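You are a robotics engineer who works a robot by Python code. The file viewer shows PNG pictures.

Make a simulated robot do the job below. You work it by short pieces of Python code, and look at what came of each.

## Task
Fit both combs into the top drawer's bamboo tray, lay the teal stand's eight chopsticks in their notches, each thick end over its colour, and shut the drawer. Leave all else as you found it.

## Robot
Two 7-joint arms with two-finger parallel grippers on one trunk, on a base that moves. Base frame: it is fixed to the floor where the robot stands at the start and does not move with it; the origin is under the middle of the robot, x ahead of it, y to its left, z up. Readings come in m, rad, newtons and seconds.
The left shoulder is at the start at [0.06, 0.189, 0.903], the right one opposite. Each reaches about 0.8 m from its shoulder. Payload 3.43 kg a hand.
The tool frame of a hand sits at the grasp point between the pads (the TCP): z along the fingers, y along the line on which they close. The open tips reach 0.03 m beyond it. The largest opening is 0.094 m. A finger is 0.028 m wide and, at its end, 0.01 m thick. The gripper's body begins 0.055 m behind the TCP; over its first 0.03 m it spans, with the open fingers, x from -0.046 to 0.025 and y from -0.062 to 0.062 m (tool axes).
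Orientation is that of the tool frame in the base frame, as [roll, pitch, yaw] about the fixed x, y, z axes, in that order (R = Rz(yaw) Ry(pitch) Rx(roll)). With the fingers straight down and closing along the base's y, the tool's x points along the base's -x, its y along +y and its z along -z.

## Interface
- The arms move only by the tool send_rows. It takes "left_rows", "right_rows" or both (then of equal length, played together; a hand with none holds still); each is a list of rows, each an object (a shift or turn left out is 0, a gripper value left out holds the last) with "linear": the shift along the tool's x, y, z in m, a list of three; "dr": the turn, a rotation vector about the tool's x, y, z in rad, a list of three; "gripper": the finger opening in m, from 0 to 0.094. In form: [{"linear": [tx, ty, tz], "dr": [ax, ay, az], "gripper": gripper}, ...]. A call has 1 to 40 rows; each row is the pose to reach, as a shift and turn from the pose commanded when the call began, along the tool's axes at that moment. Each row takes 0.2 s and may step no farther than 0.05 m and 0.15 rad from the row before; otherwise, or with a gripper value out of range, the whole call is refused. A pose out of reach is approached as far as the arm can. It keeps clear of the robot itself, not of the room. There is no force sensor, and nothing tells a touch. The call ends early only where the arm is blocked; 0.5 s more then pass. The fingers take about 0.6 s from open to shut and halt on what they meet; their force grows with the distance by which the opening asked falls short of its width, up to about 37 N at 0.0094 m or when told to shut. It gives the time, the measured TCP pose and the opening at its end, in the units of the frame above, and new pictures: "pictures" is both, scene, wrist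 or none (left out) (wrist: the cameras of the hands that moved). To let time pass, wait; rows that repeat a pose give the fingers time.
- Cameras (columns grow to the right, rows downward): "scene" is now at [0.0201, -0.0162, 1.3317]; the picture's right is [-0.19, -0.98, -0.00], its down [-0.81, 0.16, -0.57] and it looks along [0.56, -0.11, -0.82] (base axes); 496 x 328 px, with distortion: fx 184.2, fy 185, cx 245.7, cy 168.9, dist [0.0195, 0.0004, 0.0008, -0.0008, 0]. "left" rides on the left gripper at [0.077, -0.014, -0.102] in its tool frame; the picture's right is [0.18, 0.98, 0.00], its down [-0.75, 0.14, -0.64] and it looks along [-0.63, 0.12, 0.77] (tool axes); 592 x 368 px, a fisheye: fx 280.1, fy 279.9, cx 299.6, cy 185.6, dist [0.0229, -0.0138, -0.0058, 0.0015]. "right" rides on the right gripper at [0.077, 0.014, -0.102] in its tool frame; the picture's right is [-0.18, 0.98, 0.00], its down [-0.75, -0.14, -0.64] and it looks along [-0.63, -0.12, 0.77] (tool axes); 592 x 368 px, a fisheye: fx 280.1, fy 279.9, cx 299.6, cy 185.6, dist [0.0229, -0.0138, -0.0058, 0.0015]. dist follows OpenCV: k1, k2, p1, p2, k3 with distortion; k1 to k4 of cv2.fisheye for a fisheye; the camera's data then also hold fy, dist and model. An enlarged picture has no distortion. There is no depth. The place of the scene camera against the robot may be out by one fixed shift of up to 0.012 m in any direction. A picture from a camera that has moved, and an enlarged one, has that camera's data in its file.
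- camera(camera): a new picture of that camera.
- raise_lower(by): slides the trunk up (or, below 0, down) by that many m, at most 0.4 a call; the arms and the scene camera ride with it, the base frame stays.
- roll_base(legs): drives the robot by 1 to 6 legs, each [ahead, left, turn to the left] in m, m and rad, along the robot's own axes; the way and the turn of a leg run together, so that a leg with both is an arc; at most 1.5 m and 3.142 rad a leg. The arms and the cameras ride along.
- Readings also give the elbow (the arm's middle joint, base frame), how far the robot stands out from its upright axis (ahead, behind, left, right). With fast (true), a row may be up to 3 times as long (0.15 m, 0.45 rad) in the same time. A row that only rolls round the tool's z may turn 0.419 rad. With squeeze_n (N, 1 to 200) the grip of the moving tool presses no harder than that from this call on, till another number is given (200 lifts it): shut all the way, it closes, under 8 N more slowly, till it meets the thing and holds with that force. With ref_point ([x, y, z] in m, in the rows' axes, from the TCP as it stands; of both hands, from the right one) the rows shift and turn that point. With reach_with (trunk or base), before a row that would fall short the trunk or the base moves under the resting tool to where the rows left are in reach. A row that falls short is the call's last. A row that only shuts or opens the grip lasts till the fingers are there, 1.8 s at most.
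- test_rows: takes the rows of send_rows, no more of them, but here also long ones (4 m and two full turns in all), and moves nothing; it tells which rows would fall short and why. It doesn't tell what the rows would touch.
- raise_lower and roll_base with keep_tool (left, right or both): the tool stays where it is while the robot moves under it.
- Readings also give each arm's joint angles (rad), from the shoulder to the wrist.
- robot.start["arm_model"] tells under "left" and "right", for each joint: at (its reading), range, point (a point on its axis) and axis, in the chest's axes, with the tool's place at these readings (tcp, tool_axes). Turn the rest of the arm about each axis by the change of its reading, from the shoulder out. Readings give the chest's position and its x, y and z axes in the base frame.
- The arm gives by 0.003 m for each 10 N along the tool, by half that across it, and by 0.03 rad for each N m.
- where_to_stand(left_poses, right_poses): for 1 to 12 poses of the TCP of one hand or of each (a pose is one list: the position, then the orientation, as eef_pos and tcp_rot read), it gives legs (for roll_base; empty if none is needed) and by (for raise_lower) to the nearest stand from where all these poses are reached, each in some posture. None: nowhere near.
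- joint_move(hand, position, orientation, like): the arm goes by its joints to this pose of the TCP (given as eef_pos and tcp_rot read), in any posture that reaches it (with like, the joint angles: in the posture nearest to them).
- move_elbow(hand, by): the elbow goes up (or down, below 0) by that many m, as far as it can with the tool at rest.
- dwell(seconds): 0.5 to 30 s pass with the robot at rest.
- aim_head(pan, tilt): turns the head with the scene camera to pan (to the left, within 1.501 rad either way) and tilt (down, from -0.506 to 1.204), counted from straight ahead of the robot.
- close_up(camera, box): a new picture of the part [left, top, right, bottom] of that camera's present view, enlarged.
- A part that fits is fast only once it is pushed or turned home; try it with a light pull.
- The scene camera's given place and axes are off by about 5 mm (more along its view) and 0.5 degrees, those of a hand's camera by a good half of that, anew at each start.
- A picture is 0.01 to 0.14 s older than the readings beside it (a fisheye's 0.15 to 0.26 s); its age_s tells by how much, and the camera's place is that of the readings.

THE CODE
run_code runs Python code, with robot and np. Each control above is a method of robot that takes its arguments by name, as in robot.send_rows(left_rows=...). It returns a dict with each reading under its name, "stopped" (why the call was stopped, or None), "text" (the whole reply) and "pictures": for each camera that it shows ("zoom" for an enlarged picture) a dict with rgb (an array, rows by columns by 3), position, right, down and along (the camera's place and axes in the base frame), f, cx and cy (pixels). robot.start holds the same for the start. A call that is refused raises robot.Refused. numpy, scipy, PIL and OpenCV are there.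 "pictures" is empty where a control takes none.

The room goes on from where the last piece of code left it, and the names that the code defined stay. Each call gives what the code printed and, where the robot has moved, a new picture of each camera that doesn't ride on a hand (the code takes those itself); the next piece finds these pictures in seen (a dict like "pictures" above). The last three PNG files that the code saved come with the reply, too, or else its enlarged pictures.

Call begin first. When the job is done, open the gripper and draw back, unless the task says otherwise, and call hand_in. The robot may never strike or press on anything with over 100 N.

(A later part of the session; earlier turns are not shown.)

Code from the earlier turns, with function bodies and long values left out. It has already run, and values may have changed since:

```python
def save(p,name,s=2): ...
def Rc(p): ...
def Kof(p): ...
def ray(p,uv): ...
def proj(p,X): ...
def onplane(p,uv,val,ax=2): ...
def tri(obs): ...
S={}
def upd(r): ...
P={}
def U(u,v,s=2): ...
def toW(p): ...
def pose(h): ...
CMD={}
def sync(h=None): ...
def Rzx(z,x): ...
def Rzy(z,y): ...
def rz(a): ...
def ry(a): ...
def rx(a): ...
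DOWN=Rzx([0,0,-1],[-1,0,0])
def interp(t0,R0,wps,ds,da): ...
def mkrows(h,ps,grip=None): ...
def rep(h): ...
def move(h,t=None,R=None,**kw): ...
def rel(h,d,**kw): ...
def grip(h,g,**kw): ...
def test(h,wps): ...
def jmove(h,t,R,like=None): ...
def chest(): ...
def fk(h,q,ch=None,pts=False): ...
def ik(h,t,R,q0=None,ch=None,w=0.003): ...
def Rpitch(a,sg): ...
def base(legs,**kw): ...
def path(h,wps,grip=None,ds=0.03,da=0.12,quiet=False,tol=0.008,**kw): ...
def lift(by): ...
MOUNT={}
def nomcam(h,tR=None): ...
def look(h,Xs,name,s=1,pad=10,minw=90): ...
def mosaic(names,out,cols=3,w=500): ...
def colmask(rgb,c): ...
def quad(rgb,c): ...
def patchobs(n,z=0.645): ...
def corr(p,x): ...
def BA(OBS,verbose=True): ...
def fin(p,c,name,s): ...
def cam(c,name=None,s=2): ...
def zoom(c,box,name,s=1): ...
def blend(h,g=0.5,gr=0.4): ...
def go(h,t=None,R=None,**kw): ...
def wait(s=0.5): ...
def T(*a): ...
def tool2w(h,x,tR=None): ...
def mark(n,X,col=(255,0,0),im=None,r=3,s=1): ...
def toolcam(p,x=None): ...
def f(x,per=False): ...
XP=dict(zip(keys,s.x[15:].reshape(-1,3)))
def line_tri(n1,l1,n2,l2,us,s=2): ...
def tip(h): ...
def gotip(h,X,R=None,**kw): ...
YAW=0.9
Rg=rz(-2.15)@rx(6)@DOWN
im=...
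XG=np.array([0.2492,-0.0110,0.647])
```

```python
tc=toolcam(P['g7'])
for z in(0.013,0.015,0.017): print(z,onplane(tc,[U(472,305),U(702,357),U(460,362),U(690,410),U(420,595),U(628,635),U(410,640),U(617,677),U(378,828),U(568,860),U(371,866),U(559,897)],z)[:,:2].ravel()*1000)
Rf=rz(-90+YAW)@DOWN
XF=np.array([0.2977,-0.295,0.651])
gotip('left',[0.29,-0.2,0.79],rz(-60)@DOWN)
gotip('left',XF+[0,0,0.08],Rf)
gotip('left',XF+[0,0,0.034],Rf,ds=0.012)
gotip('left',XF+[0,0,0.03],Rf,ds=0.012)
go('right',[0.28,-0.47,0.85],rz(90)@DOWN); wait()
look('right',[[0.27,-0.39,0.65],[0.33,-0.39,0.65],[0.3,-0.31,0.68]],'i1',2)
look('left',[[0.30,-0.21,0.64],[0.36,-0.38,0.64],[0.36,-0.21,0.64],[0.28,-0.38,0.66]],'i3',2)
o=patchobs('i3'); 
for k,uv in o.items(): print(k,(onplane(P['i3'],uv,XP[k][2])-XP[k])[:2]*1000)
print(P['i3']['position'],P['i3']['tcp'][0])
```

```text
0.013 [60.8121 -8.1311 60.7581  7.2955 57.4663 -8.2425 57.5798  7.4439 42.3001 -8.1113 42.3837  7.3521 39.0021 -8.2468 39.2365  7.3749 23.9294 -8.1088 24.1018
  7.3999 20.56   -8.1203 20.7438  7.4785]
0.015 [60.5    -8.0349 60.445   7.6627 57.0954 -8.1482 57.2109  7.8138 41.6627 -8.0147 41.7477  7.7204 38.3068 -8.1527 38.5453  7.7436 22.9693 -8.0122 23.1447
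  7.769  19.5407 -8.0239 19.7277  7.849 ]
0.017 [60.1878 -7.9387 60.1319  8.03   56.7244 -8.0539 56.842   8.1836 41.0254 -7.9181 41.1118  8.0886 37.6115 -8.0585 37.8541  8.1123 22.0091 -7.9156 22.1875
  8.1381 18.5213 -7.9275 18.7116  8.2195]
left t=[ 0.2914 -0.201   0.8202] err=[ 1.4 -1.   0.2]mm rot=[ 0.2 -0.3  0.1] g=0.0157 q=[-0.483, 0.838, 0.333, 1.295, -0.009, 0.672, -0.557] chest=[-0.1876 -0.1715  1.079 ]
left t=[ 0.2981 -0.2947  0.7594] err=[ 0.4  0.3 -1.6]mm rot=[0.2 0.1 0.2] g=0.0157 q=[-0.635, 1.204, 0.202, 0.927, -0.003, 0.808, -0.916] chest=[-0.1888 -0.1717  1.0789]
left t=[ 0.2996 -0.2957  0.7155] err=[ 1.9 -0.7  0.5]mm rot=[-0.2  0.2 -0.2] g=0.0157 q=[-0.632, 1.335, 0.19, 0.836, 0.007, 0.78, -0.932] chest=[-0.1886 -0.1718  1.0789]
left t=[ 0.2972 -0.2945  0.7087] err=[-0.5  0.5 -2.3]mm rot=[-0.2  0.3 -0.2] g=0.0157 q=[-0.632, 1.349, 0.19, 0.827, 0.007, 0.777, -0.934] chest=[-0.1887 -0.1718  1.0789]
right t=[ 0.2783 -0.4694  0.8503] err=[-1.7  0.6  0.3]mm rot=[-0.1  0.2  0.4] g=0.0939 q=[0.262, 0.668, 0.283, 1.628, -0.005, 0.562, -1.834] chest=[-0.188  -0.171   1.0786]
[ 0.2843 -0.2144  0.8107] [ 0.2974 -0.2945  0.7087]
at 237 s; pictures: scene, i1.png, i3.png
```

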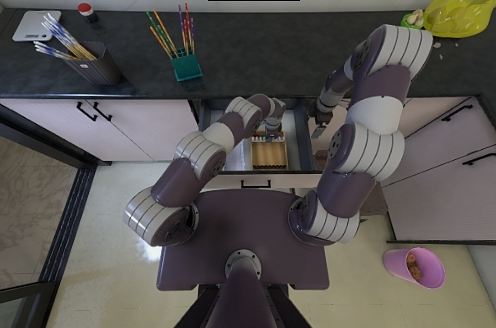

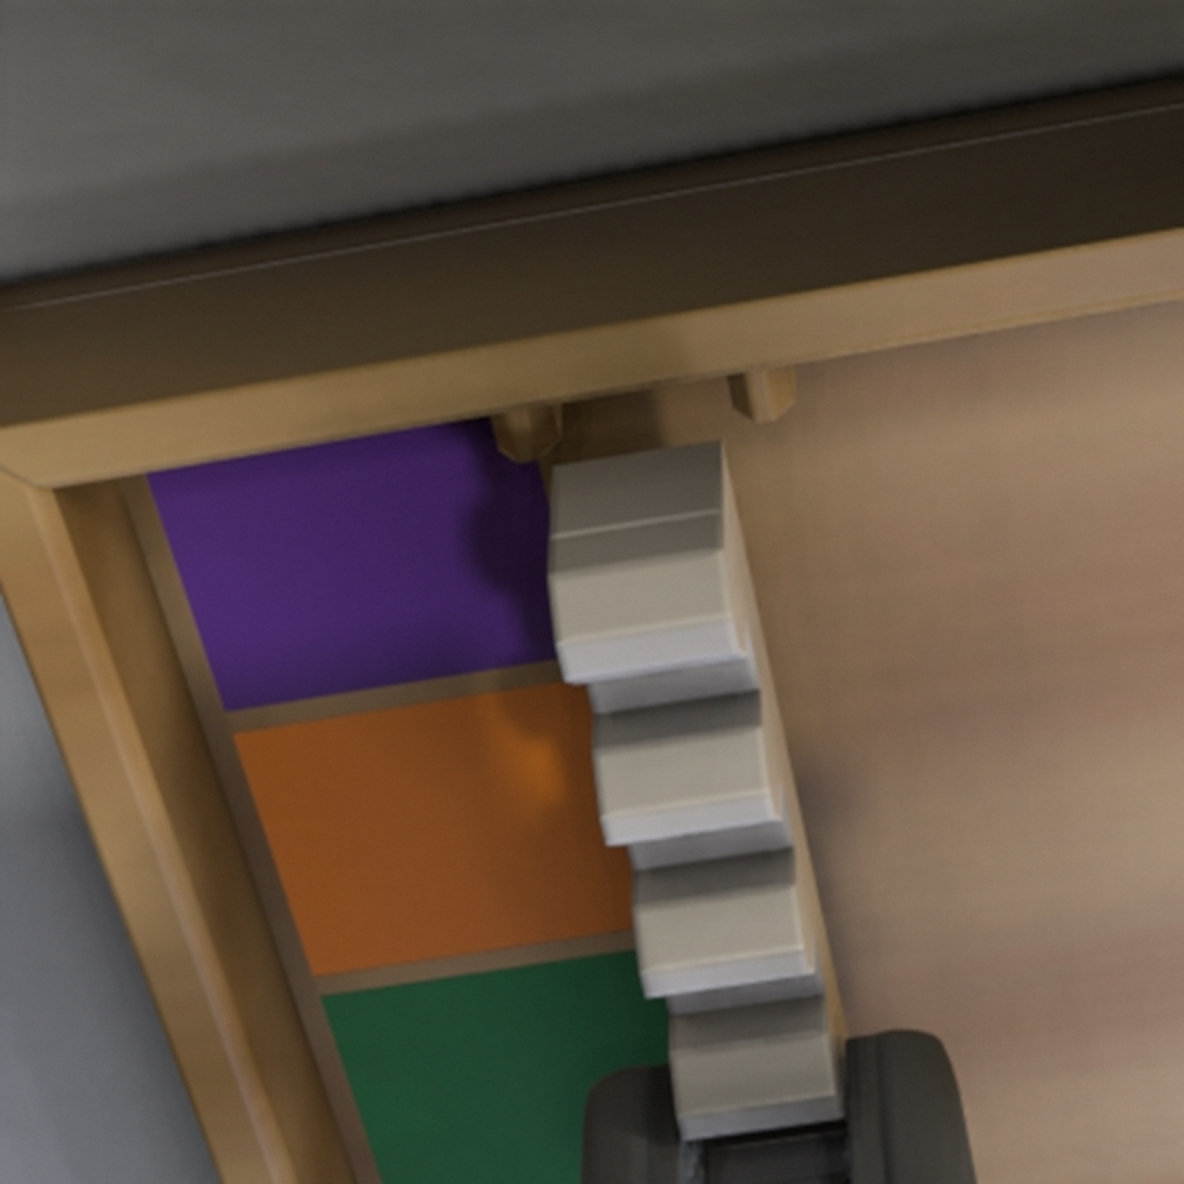

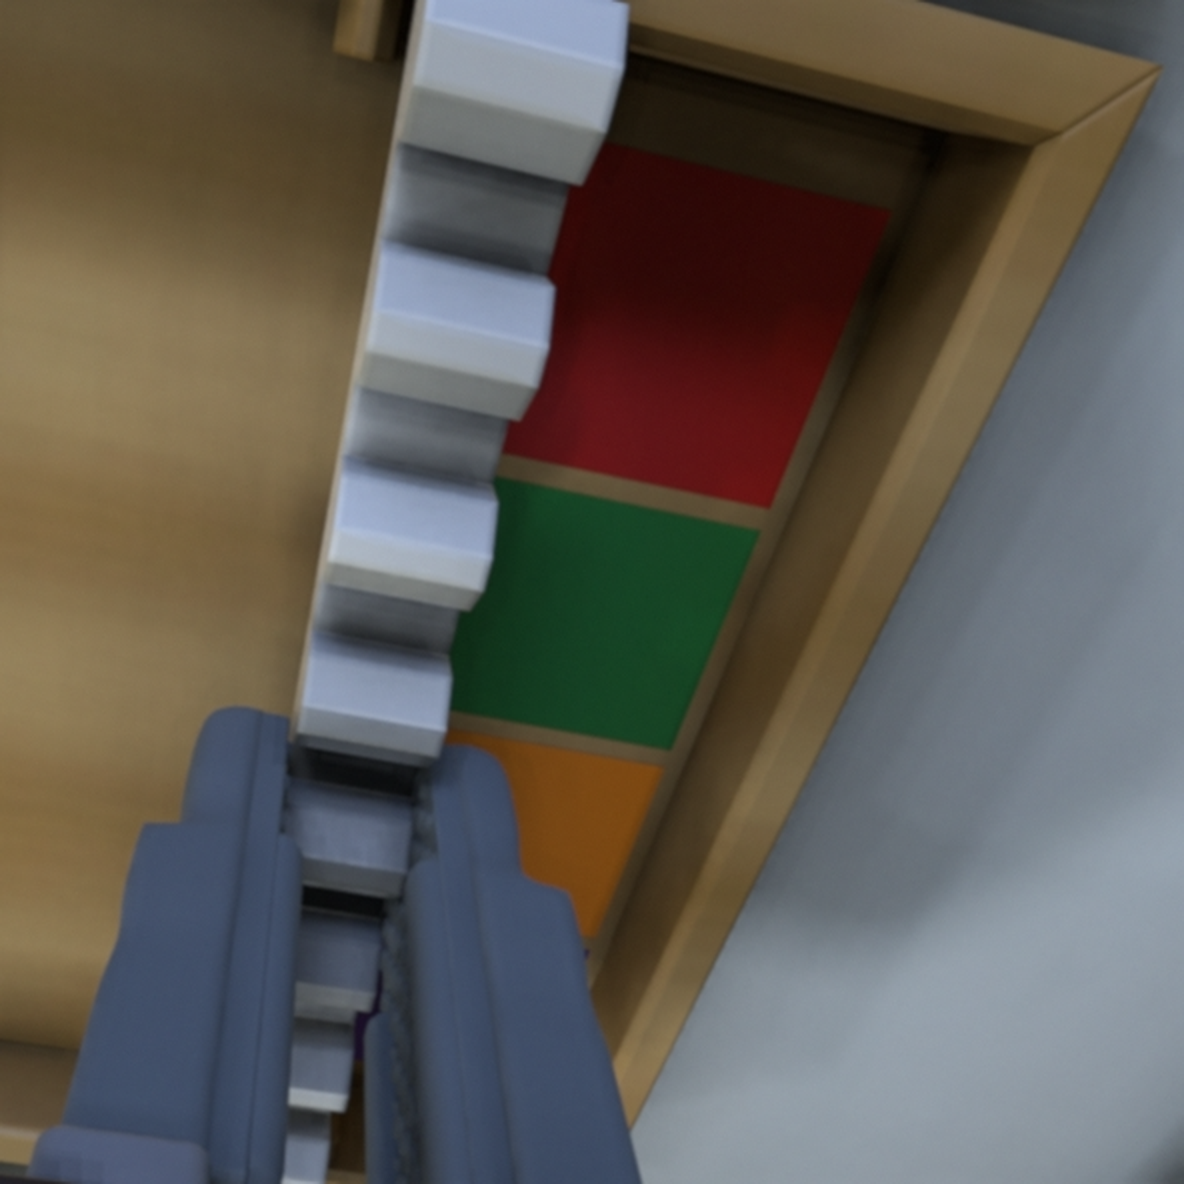

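```python
p=P['i1']
for z in(0.669,0.671): print('comb end bottom',onplane(p,[U(553,465),U(722,440)],z).ravel())
print('tooth tops',onplane(p,[U(561,645),U(729,614),U(603,815),U(770,795),U(643,972),U(805,949)],0.695).ravel())
print('rib tops',onplane(p,[U(522,460),U(763,422)],0.663).ravel())
print('wall inner top',onplane(p,[U(55,488),U(640,390),U(1180,302)],0.665).ravel())
p=P['i3']
print('patch',onplane(p,[U(890,211),U(769,508),U(759,531),U(671,749)],0.6414)-np.array([XP[('red',1,1)],XP[('red',1,0)],XP[('green',1,1)],XP[('green',1,0)]]))
print('rib top',onplane(p,[U(345,54)],0.663))
print('tooth tops',onplane(p,[U(375,312),U(549,348),U(366,350),U(540,388),U(337,527),U(493,556),U(330,560),U(485,592),U(303,705),U(446,728),U(298,733),U(440,757)],0.695).reshape(-1,4,3).mean(1))
print('wall inner top',onplane(p,[U(635,35),U(1035,143)],0.665))
```

```text
comb end bottom [ 0.3061 -0.3741  0.669   0.29   -0.374   0.669 ]
comb end bottom [ 0.3058 -0.3753  0.671   0.2898 -0.3752  0.671 ]
tooth tops [ 0.3052 -0.3714  0.695   0.29   -0.372   0.695   0.3051 -0.352   0.695   0.2895 -0.3516  0.695   0.3049 -0.3328  0.695   0.2891 -0.3329  0.695 ]
rib tops [ 0.3098 -0.3715  0.663   0.2864 -0.3717  0.663 ]
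wall inner top [ 0.3542 -0.3774  0.665   0.2971 -0.3783  0.665   0.2463 -0.3788  0.665 ]
patch [[ 0.0002  0.0013  0.    ]
 [ 0.0006  0.0006 -0.    ]
 [ 0.0003  0.0012 -0.    ]
 [ 0.0004  0.0007  0.    ]]
rib top [ 0.2836 -0.2167  0.663 ]
tooth tops [[ 0.2975 -0.2341  0.695 ]
 [ 0.2978 -0.2527  0.695 ]
 [ 0.2979 -0.2716  0.695 ]]
wall inner top [[ 0.3107 -0.2097  0.665 ]
 [ 0.3531 -0.2096  0.665 ]]
at 237 s; pictures: none, as the robot has not moved
```

```python
move('left',CMD['left'][0]+[-0.0005,-0.0016,0],rz(0.35)@CMD['left'][1])
for i,dz in enumerate([0.006,0.006,0.007,0.006]):
    rel('left',[0,0,-dz],ds=0.002); wait()
    look('right',[[0.27,-0.39,0.65],[0.33,-0.39,0.65],[0.3,-0.34,0.68]],f'j{i}',0); zoom('left',[240,0,380,140],f'k{i}',0)
    if (pose('left')[0]-CMD['left'][0])[2]>0.003: break
mosaic([f'j{i}' for i in range(4)]+[f'k{i}' for i in range(4)],'m.png',4,400)
```

```text
left t=[ 0.298  -0.2956  0.7107] err=[1.  0.7 0.8]mm rot=[ 0.  -0.4  0.1] g=0.0157 q=[-0.637, 1.339, 0.195, 0.836, -0.002, 0.766, -0.915] chest=[-0.1882 -0.1711  1.0786]
left t=[ 0.2962 -0.2954  0.7037] err=[-0.8  0.9 -0.2]mm rot=[ 0.1 -0.3  0.1] g=0.0157 q=[-0.637, 1.361, 0.19, 0.819, -0.002, 0.768, -0.913] chest=[-0.1882 -0.1711  1.0785]
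left t=[ 0.2975 -0.2969  0.6977] err=[ 0.6 -0.5 -0.2]mm rot=[ 0.  -0.3 -0. ] g=0.0157 q=[-0.639, 1.382, 0.187, 0.803, -0.002, 0.763, -0.913] chest=[-0.1881 -0.1711  1.0785]
left t=[ 0.2954 -0.2955  0.6913] err=[-1.6  0.9  0.4]mm rot=[0.1 0.  0. ] g=0.0157 q=[-0.639, 1.407, 0.18, 0.784, 0.002, 0.773, -0.913] chest=[-0.1881 -0.1711  1.0786]
left t=[ 0.2958 -0.2948  0.6858] err=[-1.2  1.5  0.9]mm rot=[0.1 0.  0.2] g=0.0157 q=[-0.639, 1.428, 0.173, 0.768, 0.002, 0.775, -0.911] chest=[-0.1882 -0.1711  1.0785]
at 244 s; pictures: scene, m.png
```

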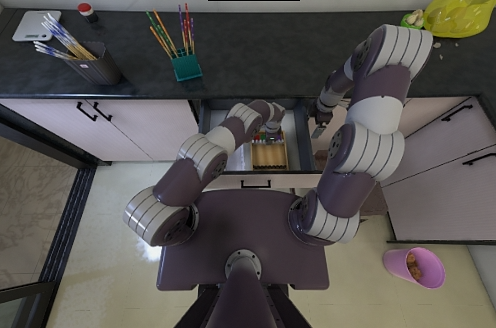

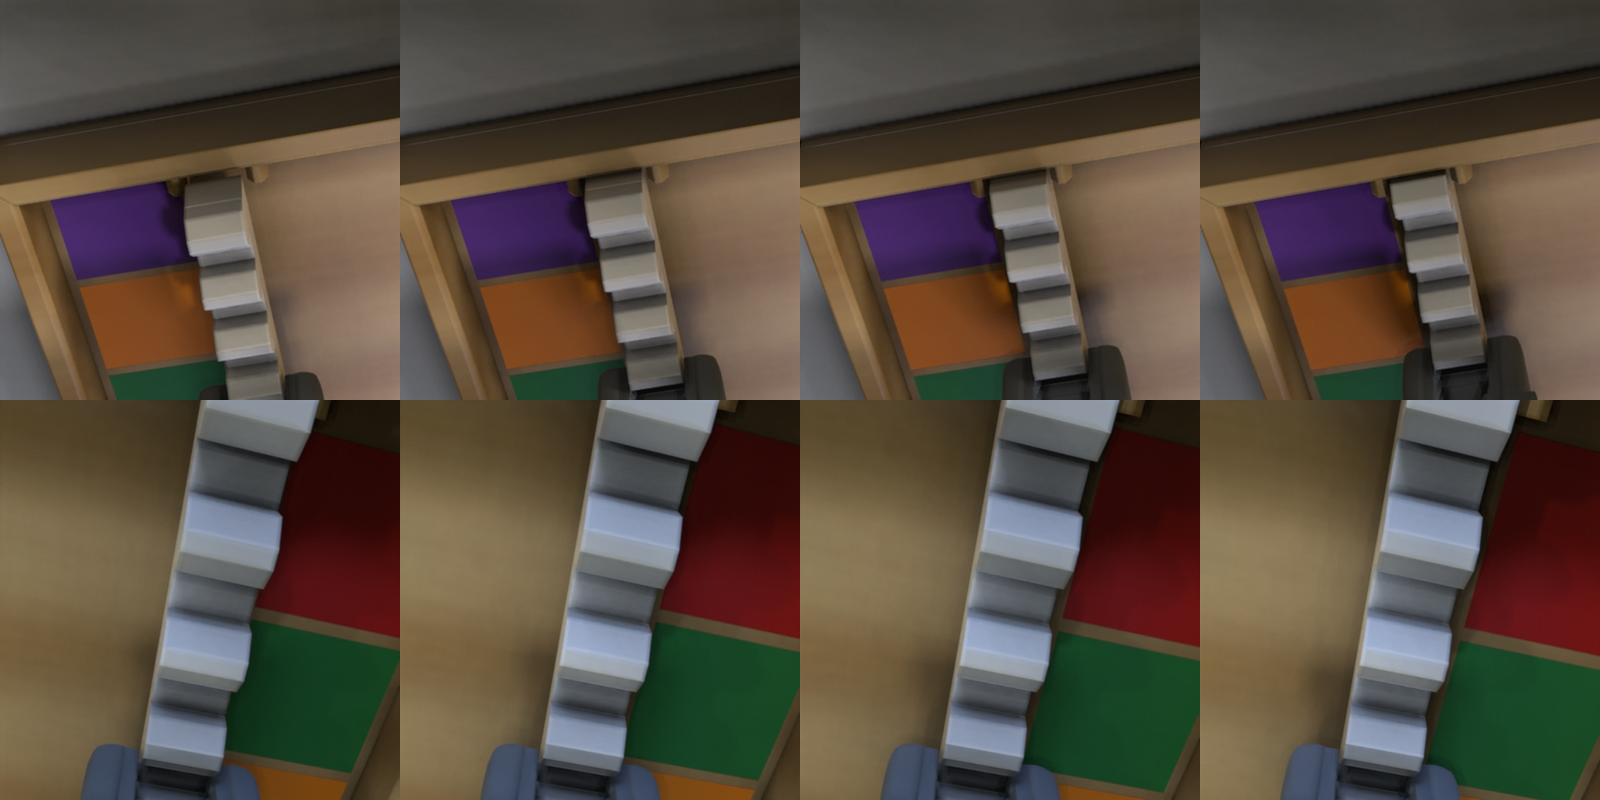

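```python
rel('left',[0,0,-0.005],ds=0.002); rel('left',[0,0,-0.004],ds=0.002); wait(); rep('left')
e=(pose('left')[0]-CMD['left'][0])[2]
rel('left',[0,0,max(0,e-0.0005)],ds=0.003)
grip('left',0.028)
rel('left',[0,0,0.1],ds=0.015); blend('left')
go('left',[0.2,-0.05,0.9],rz(-40)@DOWN); go('left',[0.15,0.2,1.0],DOWN)
go('right',[0.25,-0.297,0.82],DOWN); wait()
look('right',[[0.27,-0.2,0.64],[0.27,-0.39,0.64],[0.35,-0.2,0.66],[0.35,-0.39,0.66]],'c2',2)
go('right',[0.2,-0.297,0.86],ry(-8)@DOWN); wait()
look('right',[[0.1,-0.2,0.64],[0.1,-0.39,0.64],[0.35,-0.2,0.66],[0.35,-0.39,0.66]],'c3',2);
```

```text
left t=[ 0.2961 -0.2957  0.6828] err=[-0.8  0.6  2.9]mm rot=[0.1 0.  0.2] g=0.0157 q=[-0.639, 1.449, 0.166, 0.75, 0.002, 0.778, -0.909] chest=[-0.1883 -0.171   1.0786]
left t=[ 0.2961 -0.2957  0.6827] err=[-0.8  0.6  6.8]mm rot=[0.2 0.1 0.3] g=0.0157 q=[-0.639, 1.457, 0.161, 0.742, 0.002, 0.785, -0.911] chest=[-0.1893 -0.1707  1.0789]
left t=[ 0.2962 -0.2958  0.6827] err=[-0.7  0.5  6.8]mm rot=[0.2 0.1 0.3] g=0.0157 q=[-0.639, 1.459, 0.159, 0.74, 0.002, 0.787, -0.911] chest=[-0.1894 -0.1707  1.0787]
left t=[ 0.296  -0.2957  0.6828] err=[-0.9  0.6  0.6]mm rot=[0.  0.1 0.4] g=0.0157 q=[-0.637, 1.44, 0.169, 0.757, 0.003, 0.775, -0.913] chest=[-0.1865 -0.1707  1.0787]
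left grip 0.0277 None
left t=[ 0.2966 -0.2963  0.7816] err=[-0.3  0.  -0.6]mm rot=[-0.  -0.3  0.3] g=0.0277 q=[-0.639, 1.133, 0.218, 0.969, -0.003, 0.817, -0.906] chest=[-0.1867 -0.1706  1.0788]
left t=[ 0.1978 -0.0511  0.9027] err=[-2.2 -1.1  2.7]mm rot=[ 0.2 -0.   0.1] g=0.0277 q=[-0.213, 0.241, 0.506, 1.881, -0.007, 0.513, -0.476] chest=[-0.1883 -0.1706  1.0796]
left t=[0.1509 0.2021 1.0019] err=[0.9 2.1 1.9]mm rot=[ 0.   0.2 -0.1] g=0.0277 q=[0.578, 0.084, 0.358, 1.878, 0.002, 0.824, -0.581] chest=[-0.1883 -0.1697  1.0789]
right t=[ 0.25   -0.2976  0.8196] err=[-0.  -0.6 -0.4]mm rot=[ 0.1 -0.1 -0.1] g=0.0939 q=[-0.161, 0.632, 0.386, 1.728, 0.0, 0.394, 0.164] chest=[-0.1879 -0.1702  1.0786]
right t=[ 0.2    -0.2967  0.8593] err=[ 0.   0.3 -0.7]mm rot=[-0.1  0.1  0.1] g=0.0939 q=[-0.201, 0.34, 0.48, 2.016, -0.166, 0.173, 0.363] chest=[-0.1883 -0.17    1.0786]
at 261 s; pictures: scene, c2.png, c3.png
```

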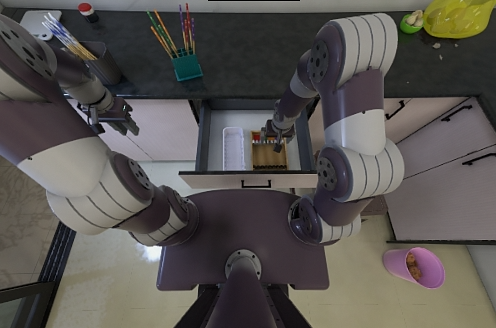

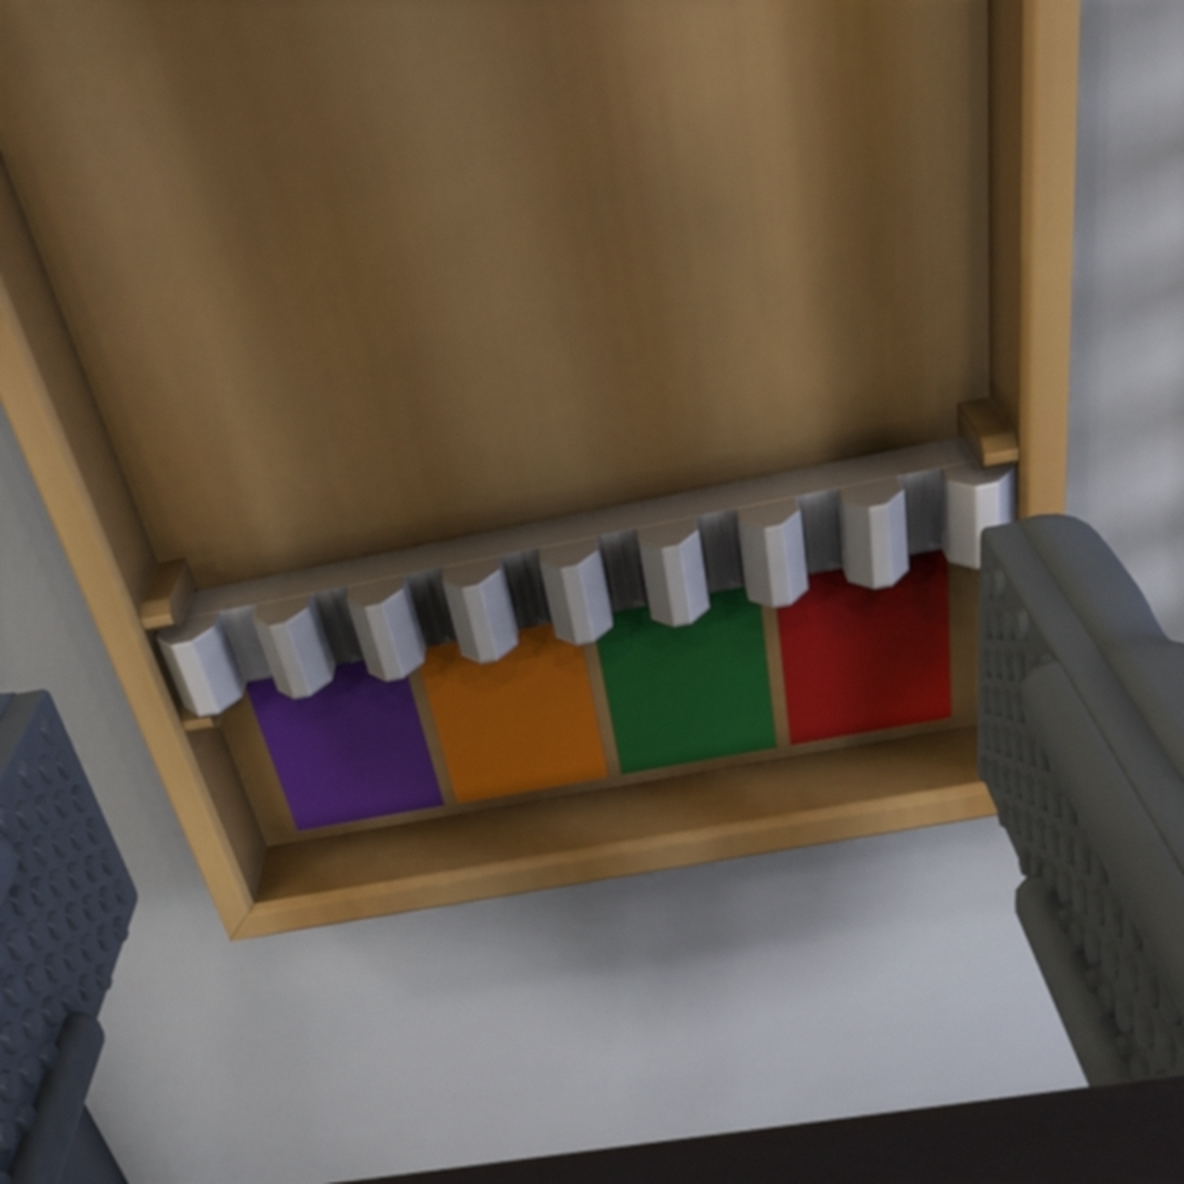

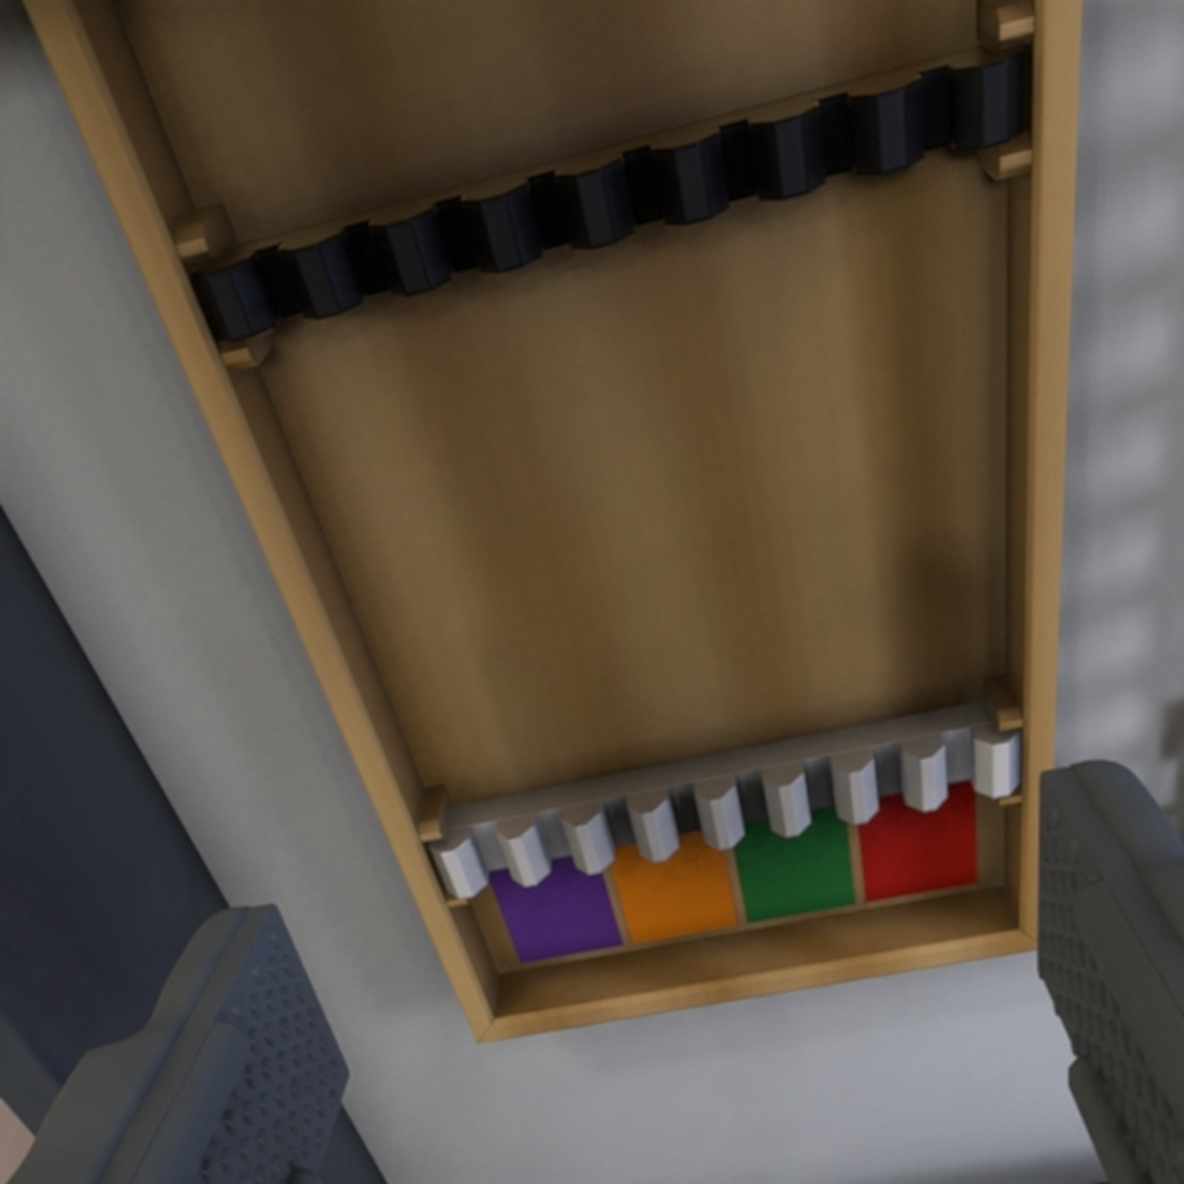

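```python
print('grey tooth top far edges'); G=[]
for a,b in [((215,715),(470,897)),((299,698),(530,886)),((389,680),(593,873)),((485,661),(657,861)),((582,644),(723,850)),((679,626),(790,837)),((778,607),(858,824)),((879,588),(927,810))]:
    G.append(T(('c2',*a,2),('c3',*b,2)))
print('grey bottom edge',onplane(P['c2'],[U(200,592),U(955,441)],0.6416).ravel(),onplane(P['c3'],[U(450,808),U(988,702)],0.6416).ravel())
print('grey top near edge',onplane(P['c2'],[U(280,618),U(881,504)],0.667).ravel())
print('black tooth tops'); 
for a,b in [((245,337),(1000,617)),((328,316),(893,639)),((417,293),(796,660)),((507,269),(699,681)),((601,246),(603,702)),((696,221),(511,721)),((794,196),(418,740)),((893,171),(329,760)),((995,145),(241,780))]:
    print(onplane(P['c3'],U(*a),0.665),onplane(P['c1'],U(*b),0.665))
print('inner ends',onplane(P['c2'],[U(252,903),U(985,782)],0.666).ravel(),onplane(P['c1'],[U(299,980),U(975,868)],0.666).ravel())
go('right',[0.2,-0.42,0.95],DOWN)
r=upd(robot.aim_head(pan=0.3,tilt=0.7))
look('scene',[[0.5,0.25,0.85],[0.6,-0.05,1.13],[0.6,0.25,1.13]],'st0',2)
look('scene',[[0.1,-0.2,0.64],[0.35,-0.39,0.66]],'c4',2);
```

```text
grey tooth top far edges
[ 0.3077 -0.37    0.666 ] [-0.2  0.1  0.1 -0.1]
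[ 0.3054 -0.3514  0.6689] [ 0.2 -0.1 -0.2  0.1]
[ 0.3049 -0.3329  0.6684] [ 0.6 -0.2 -0.4  0.2]
[ 0.3042 -0.3139  0.6687] [-0.2  0.1  0.1 -0. ]
[ 0.3034 -0.2949  0.6699] [-0.5  0.1  0.3 -0.1]
[ 0.3034 -0.2762  0.6689] [-0.2  0.   0.1 -0. ]
[ 0.3029 -0.2573  0.669 ] [-0.1  0.  -0.   0. ]
[ 0.3034 -0.2381  0.667 ] [ 0.  0. -0.  0.]
grey bottom edge [ 0.292  -0.3722  0.6416  0.2882 -0.2186  0.6416] [ 0.2926 -0.3738  0.6416  0.2889 -0.2168  0.6416]
grey top near edge [ 0.2892 -0.3508  0.667   0.2871 -0.2373  0.667 ]
black tooth tops
[ 0.1648 -0.374   0.665 ] [ 0.1523 -0.3743  0.665 ]
[ 0.1645 -0.3559  0.665 ] [ 0.152  -0.3543  0.665 ]
[ 0.164  -0.3368  0.665 ] [ 0.1516 -0.3358  0.665 ]
[ 0.1635 -0.3179  0.665 ] [ 0.1511 -0.3168  0.665 ]
[ 0.1632 -0.2987  0.665 ] [ 0.1506 -0.2976  0.665 ]
[ 0.1627 -0.2795  0.665 ] [ 0.1504 -0.2789  0.665 ]
[ 0.1623 -0.2603  0.665 ] [ 0.1501 -0.2596  0.665 ]
[ 0.1619 -0.2412  0.665 ] [ 0.1495 -0.2406  0.665 ]
[ 0.1615 -0.222   0.665 ] [ 0.1488 -0.2213  0.665 ]
inner ends [ 0.3543 -0.3766  0.666   0.3512 -0.2176  0.666 ] [ 0.0998 -0.2165  0.666   0.0993 -0.3692  0.666 ]
right t=[ 0.2008 -0.4205  0.9527] err=[ 0.8 -0.5  2.7]mm rot=[-0.3 -0.2  0.2] g=0.0939 q=[0.183, 0.237, 0.279, 1.99, -0.003, 0.63, -0.18] chest=[-0.1883 -0.1705  1.0786]
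at 265 s; pictures: scene, st0.png, c4.png
```

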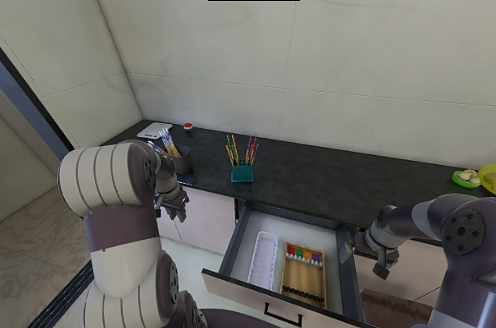

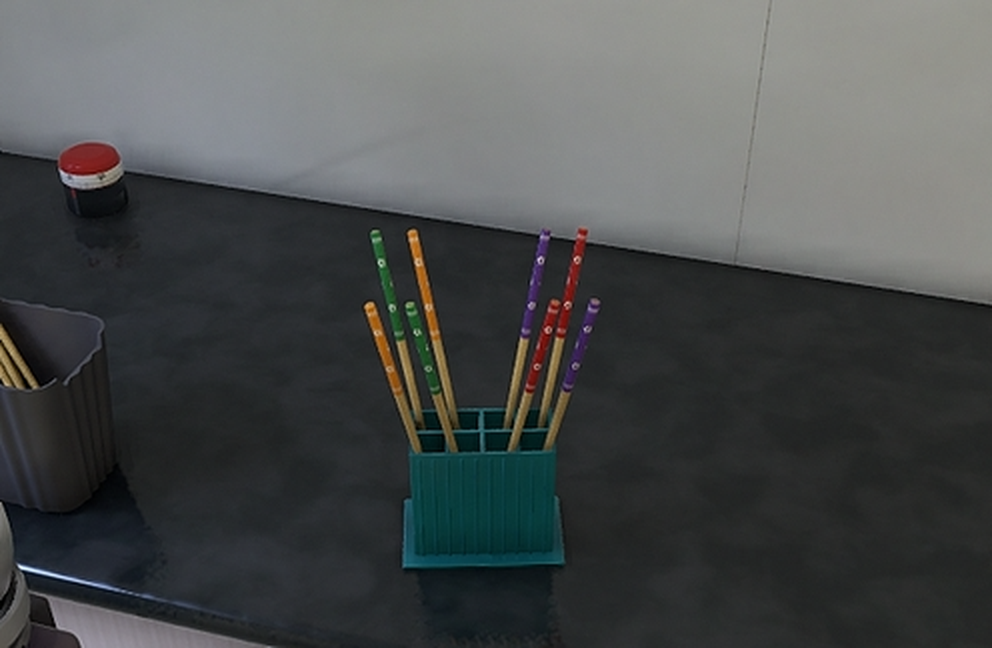

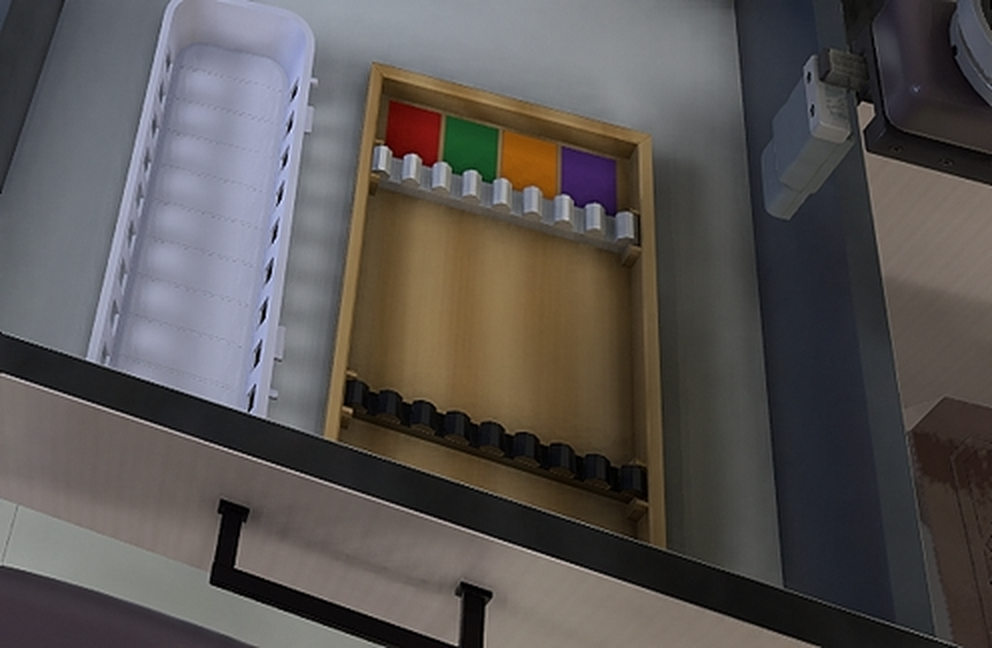

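```python
def viewpose(h,cpos,target,xhint,ang=24):
    # tool pose that puts the camera at cpos and the target 'ang' degrees off the tool z, between the fingers
    d=np.array(target,float)-cpos; d/=np.linalg.norm(d)
    R=Rzx(d,xhint)@ry(ang)
    return np.array(cpos,float)-R@MOUNT[h][0],R
SC=np.array([0.56,0.10,0.99])
VP=[]
for az,dist,z in((17,0.28,1.02),(-15,0.28,1.02),(45,0.28,1.05),(5,0.27,1.14)):
    c=SC-dist*np.array([np.cos(np.radians(az)),np.sin(np.radians(az)),0]); c[2]=z
    t,R=viewpose('left',c,SC,[0,0,-1]); q,e=ik('left',t,R,[0.1,0.3,0.4,1.7,0,-0.6,0]); VP.append((t,R,q)); print(az,t,R[:,2],q,round(e,4))
print(S['left_joint angles'])
```

```text
17 [0.4095 0.0686 1.0354] [ 0.8272  0.2529 -0.5017] [-0.0077  0.3517  0.2992  1.8432  0.6255 -0.4554 -0.4209] 0.0001
-15 [0.4157 0.1532 1.0354] [ 0.8355 -0.2239 -0.5017] [ 0.4464  0.5257  0.1685  1.7131 -1.3084 -0.6232  0.8437] 0.0002
45 [0.4425 0.0023 1.0521] [ 0.5714  0.5714 -0.5891] [-0.2884  0.6589  0.0919  1.4194  1.9305 -0.861  -1.2713] 0.0002
5 [0.4122 0.1011 1.1048] [ 0.5988  0.0524 -0.7992] [ 0.1665  0.3549  0.1641  1.4758  0.0999  0.5051 -0.153 ] 0.0001
[0.576, 0.086, 0.36, 1.876, 0.0, 0.822, -0.578]
at 265 s; pictures: none, as the robot has not moved
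```

```python
SB=[[0.5,0.22,0.9],[0.55,-0.03,0.9],[0.5,0.22,1.1],[0.55,-0.03,1.1]]
go('left',[0.3,0.12,1.1],DOWN,grip=0.094)
t,R,q=VP[3]; go('left',t-[0.02,0,0],R); wait(); look('left',SB,'sv3',2)
go('left',[0.33,0.08,1.08],R)
t,R,q=VP[0]; jmove('left',t-0.04*R[:,2],R,q); go('left',t,R); wait(); look('left',SB,'sv0',2); cam('left','sv0n');
```

```text
SHORT/STOPPED None
['left hand out of reach, approached as far as the arm can: row 3 (row 3: joint 6 at its end (1 is at the shoulder); short by 0.007 m and 0.0 rad)']
left t=[0.2108 0.1683 1.0393] err=[-89.2  48.3 -60.7]mm rot=[ 0.2 -0.1  0. ] g=0.0934 q=[0.412, 0.197, 0.229, 1.744, -0.003, 0.97, -0.412] chest=[-0.1885 -0.1705  1.0825]
Traceback (most recent call last):
  File "code46", line 3, in <module>
    go('left',[0.3,0.12,1.1],DOWN,grip=0.094)
    ~~^^^^^^^^^^^^^^^^^^^^^^^^^^^^^^^^^^^^^^^
  File "code21", line 19, in go
    r=path(h,[(t,R)],**kw); blend(h); return r
  File "code17", line 14, in path
    print('SHORT/STOPPED',r['stopped']); print([l for l in r['text'].split('\n') if 'row' in l or 'short' in l]); rep(h); sync(h); raise RuntimeError('stopped')
                                                                                                                                   ^^^^^^^^^^^^^^^^^^^^^^^^^^^^^
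RuntimeError: stopped
at 267 s; pictures: scene
```

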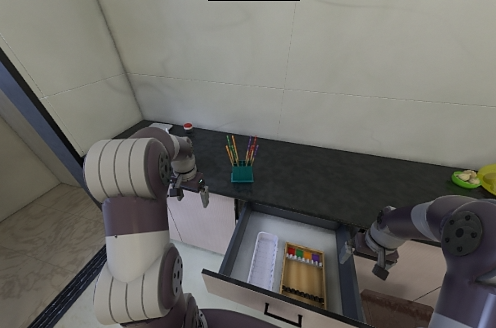

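```python
t,R,q=VP[3]; jmove('left',t-[0.04,0,0],R,q); go('left',t-[0.02,0,0],R); wait(); look('left',SB,'sv3',2)
go('left',[0.33,0.08,1.08],R)
t,R,q=VP[0]; jmove('left',t-0.04*R[:,2],R,q); go('left',t,R); wait(); look('left',SB,'sv0',2); cam('left','sv0n');
```

```text
left t=[0.3726 0.1007 1.1043] err=[ 0.4 -0.4 -0.5]mm rot=[-0.1  0.2  0. ] g=0.0934 q=[0.187, 0.199, 0.237, 1.625, 0.143, 0.442, -0.209] chest=[-0.1884 -0.1706  1.0825]
left t=[0.3904 0.1009 1.1047] err=[-1.8 -0.3 -0.1]mm rot=[-0.1 -0.  -0.1] g=0.0934 q=[0.176, 0.262, 0.222, 1.553, 0.127, 0.464, -0.187] chest=[-0.1883 -0.1708  1.0825]
left t=[0.3302 0.0792 1.0792] err=[ 0.2 -0.8 -0.8]mm rot=[-0.1 -0.2  0.1] g=0.0934 q=[0.147, 0.065, 0.319, 1.82, 0.136, 0.293, -0.178] chest=[-0.1887 -0.1709  1.0825]
left t=[0.3766 0.0586 1.0549] err=[ 0.3  0.1 -0.6]mm rot=[-0.   0.1  0.3] g=0.0934 q=[-0.04, 0.227, 0.311, 1.963, 0.677, -0.473, -0.445] chest=[-0.1882 -0.171   1.0825]
left t=[0.4101 0.0691 1.0367] err=[0.6 0.5 1.3]mm rot=[-0. -0. -0.] g=0.0934 q=[-0.007, 0.344, 0.318, 1.838, 0.616, -0.461, -0.41] chest=[-0.188  -0.1708  1.0825]
at 273 s; pictures: scene, sv3.png, sv0.png, sv0n.png
```

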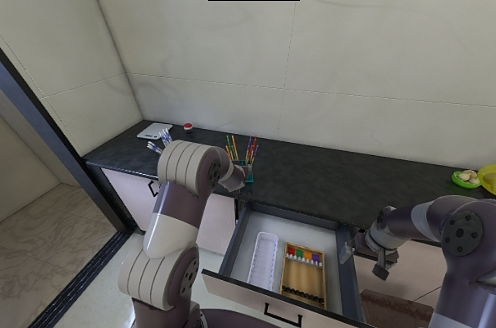

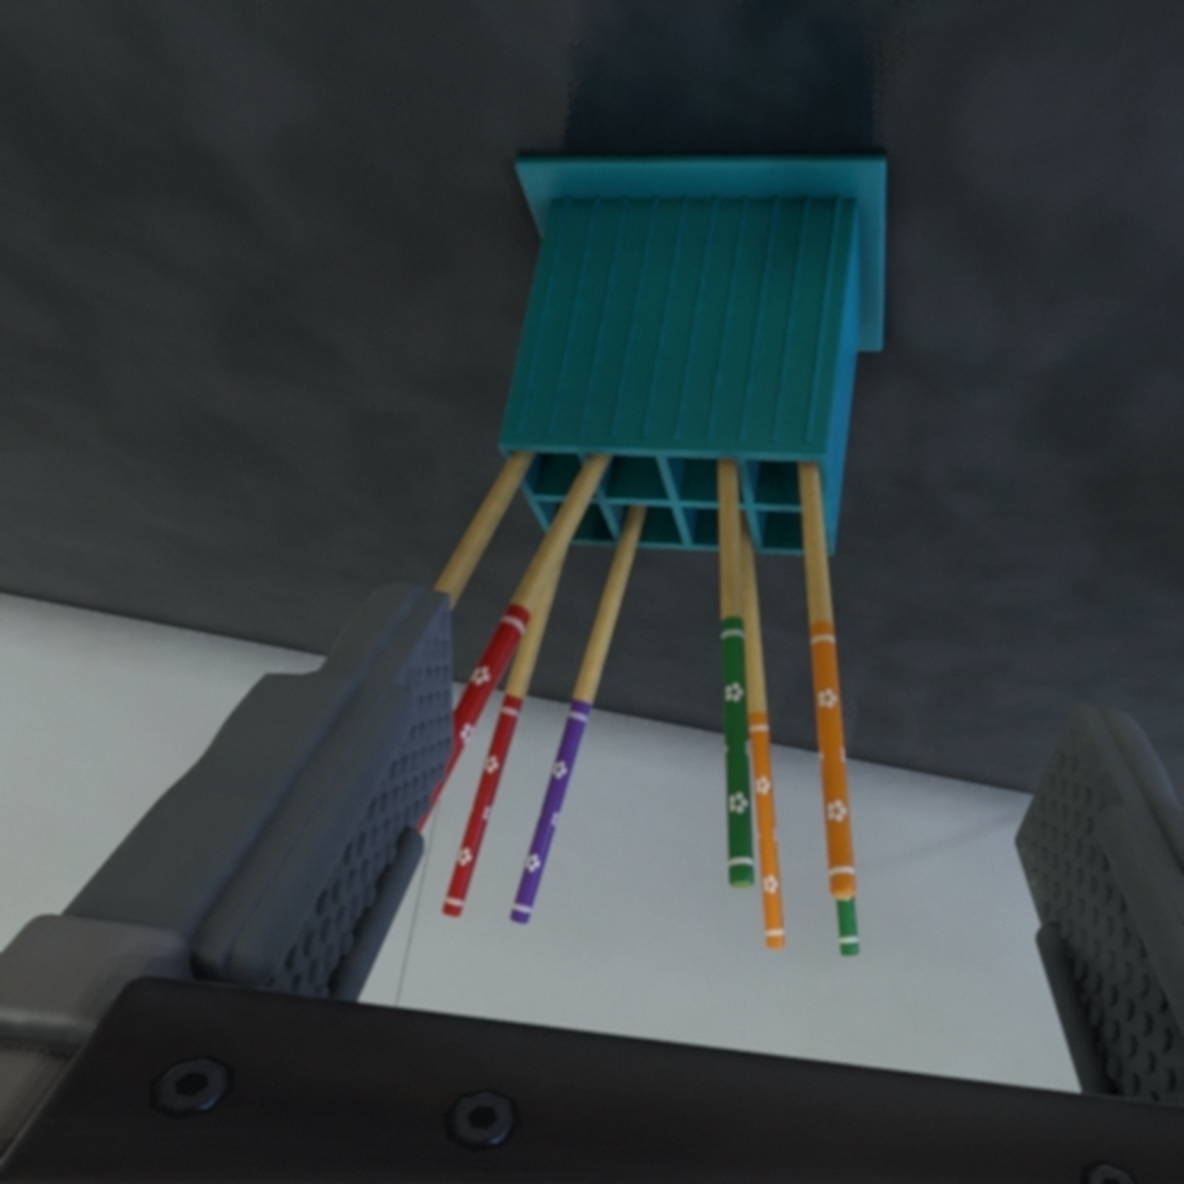

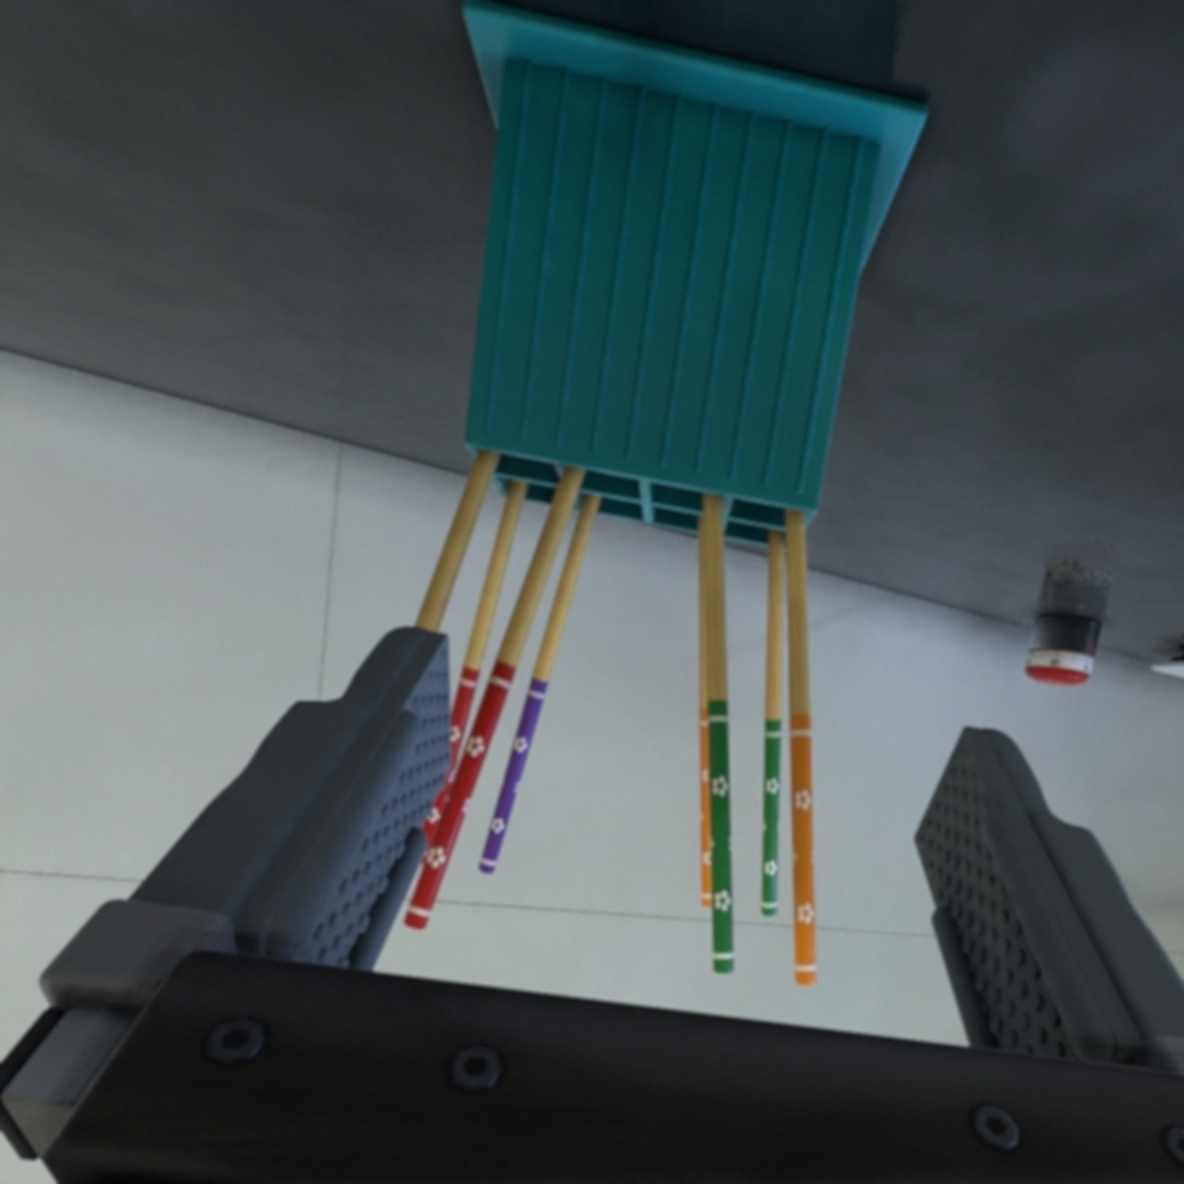

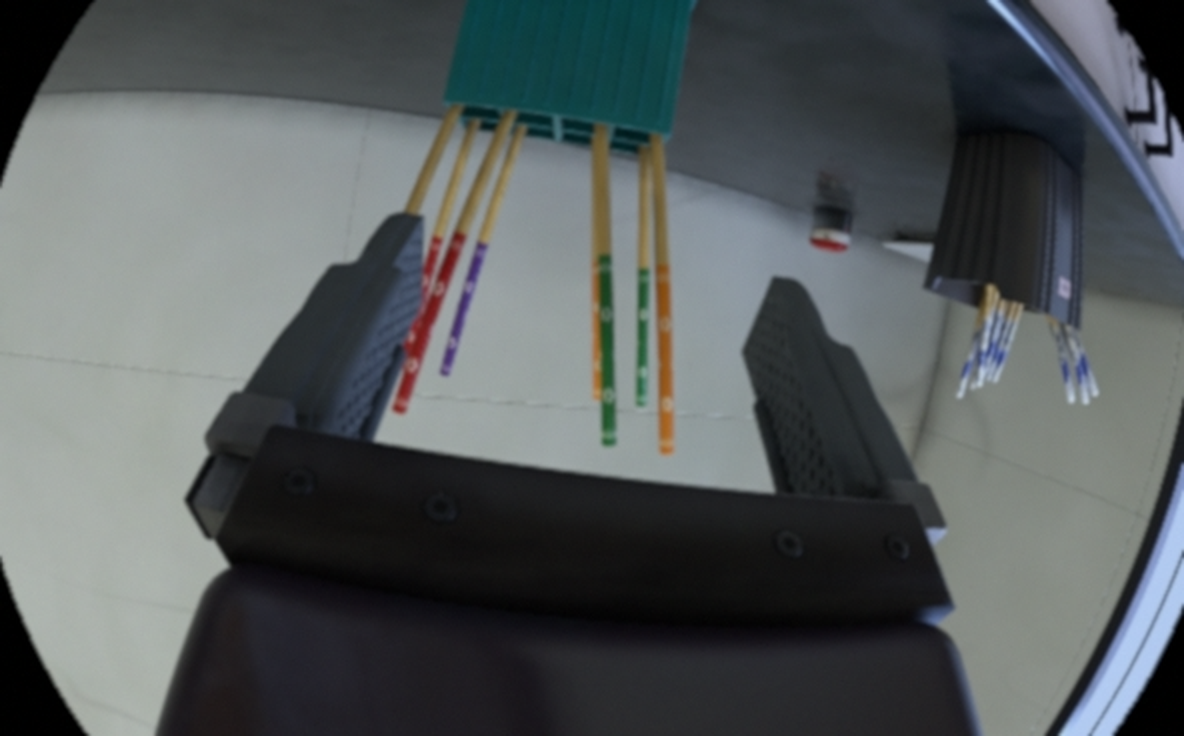

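```python
print(T(('sv3',740,863,2),('sv0',722,957,2)),T(('sv3',842,872,2),('sv0',805,969,2)),T(('sv3',520,909,2),('sv0',487,862,2)))
SC=np.array([0.57,0.075,0.99])
for i,(az,dist,z) in enumerate(((48,0.31,1.05),(-18,0.31,1.04))):
    c=SC-dist*np.array([np.cos(np.radians(az)),np.sin(np.radians(az)),0]); c[2]=z
    t,R=viewpose('left',c,SC,[0,0,-1],ang=20); q,e=ik('left',t,R); print(t,q,e)
    go('left',[0.38,0.06,1.05],VP[0][1]); go('left',t,R); wait(); look('left',SB,f'sv{i+1}',2)
```

```text
[0.4968 0.1174 1.0807] [-1.2  0.5  1.  -0.3]
[0.4886 0.1413 1.0807] [-1.3  0.6  1.1 -0.3]
[0.6105 0.063  1.0816] [-0.4  0.1  0.4 -0.1]
[0.4968 0.1174 1.0807] [0.4886 0.1413 1.0807] [0.6105 0.063  1.0816]
[ 0.4372 -0.0516  1.0636] [-0.4227  0.7416  0.054   1.3456  1.9115 -1.0474 -1.1789] 0.00015968806095690457
left t=[0.3795 0.0599 1.0493] err=[-0.5 -0.1 -0.7]mm rot=[ 0.  -0.1 -0.2] g=0.0934 q=[-0.035, 0.239, 0.328, 1.948, 0.642, -0.485, -0.415] chest=[-0.1884 -0.1711  1.0824]
left t=[ 0.4383 -0.0529  1.0614] err=[ 1.1 -1.4 -2.2]mm rot=[0.  0.3 0.2] g=0.0934 q=[-0.424, 0.78, -0.024, 1.388, 1.916, -1.049, -1.18] chest=[-0.1891 -0.1708  1.0818]
[0.3999 0.145  1.0575] [ 0.4647  0.4288  0.2391  1.7123  1.7532  0.6755 -2.2523] 0.00014147474470068284
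left t=[0.3803 0.0586 1.0521] err=[ 0.3 -1.4  2.1]mm rot=[-0.1 -0.2  0.2] g=0.0934 q=[-0.035, 0.239, 0.325, 1.943, 0.661, -0.475, -0.431] chest=[-0.1885 -0.1697  1.0808]
left t=[0.3989 0.1457 1.0577] err=[-1.   0.7  0.2]mm rot=[ 0.2  0.2 -0. ] g=0.0934 q=[0.468, 0.457, 0.169, 1.765, -1.386, -0.677, 0.876] chest=[-0.1882 -0.1696  1.0808]
at 279 s; pictures: scene, sv1.png, sv2.png
```

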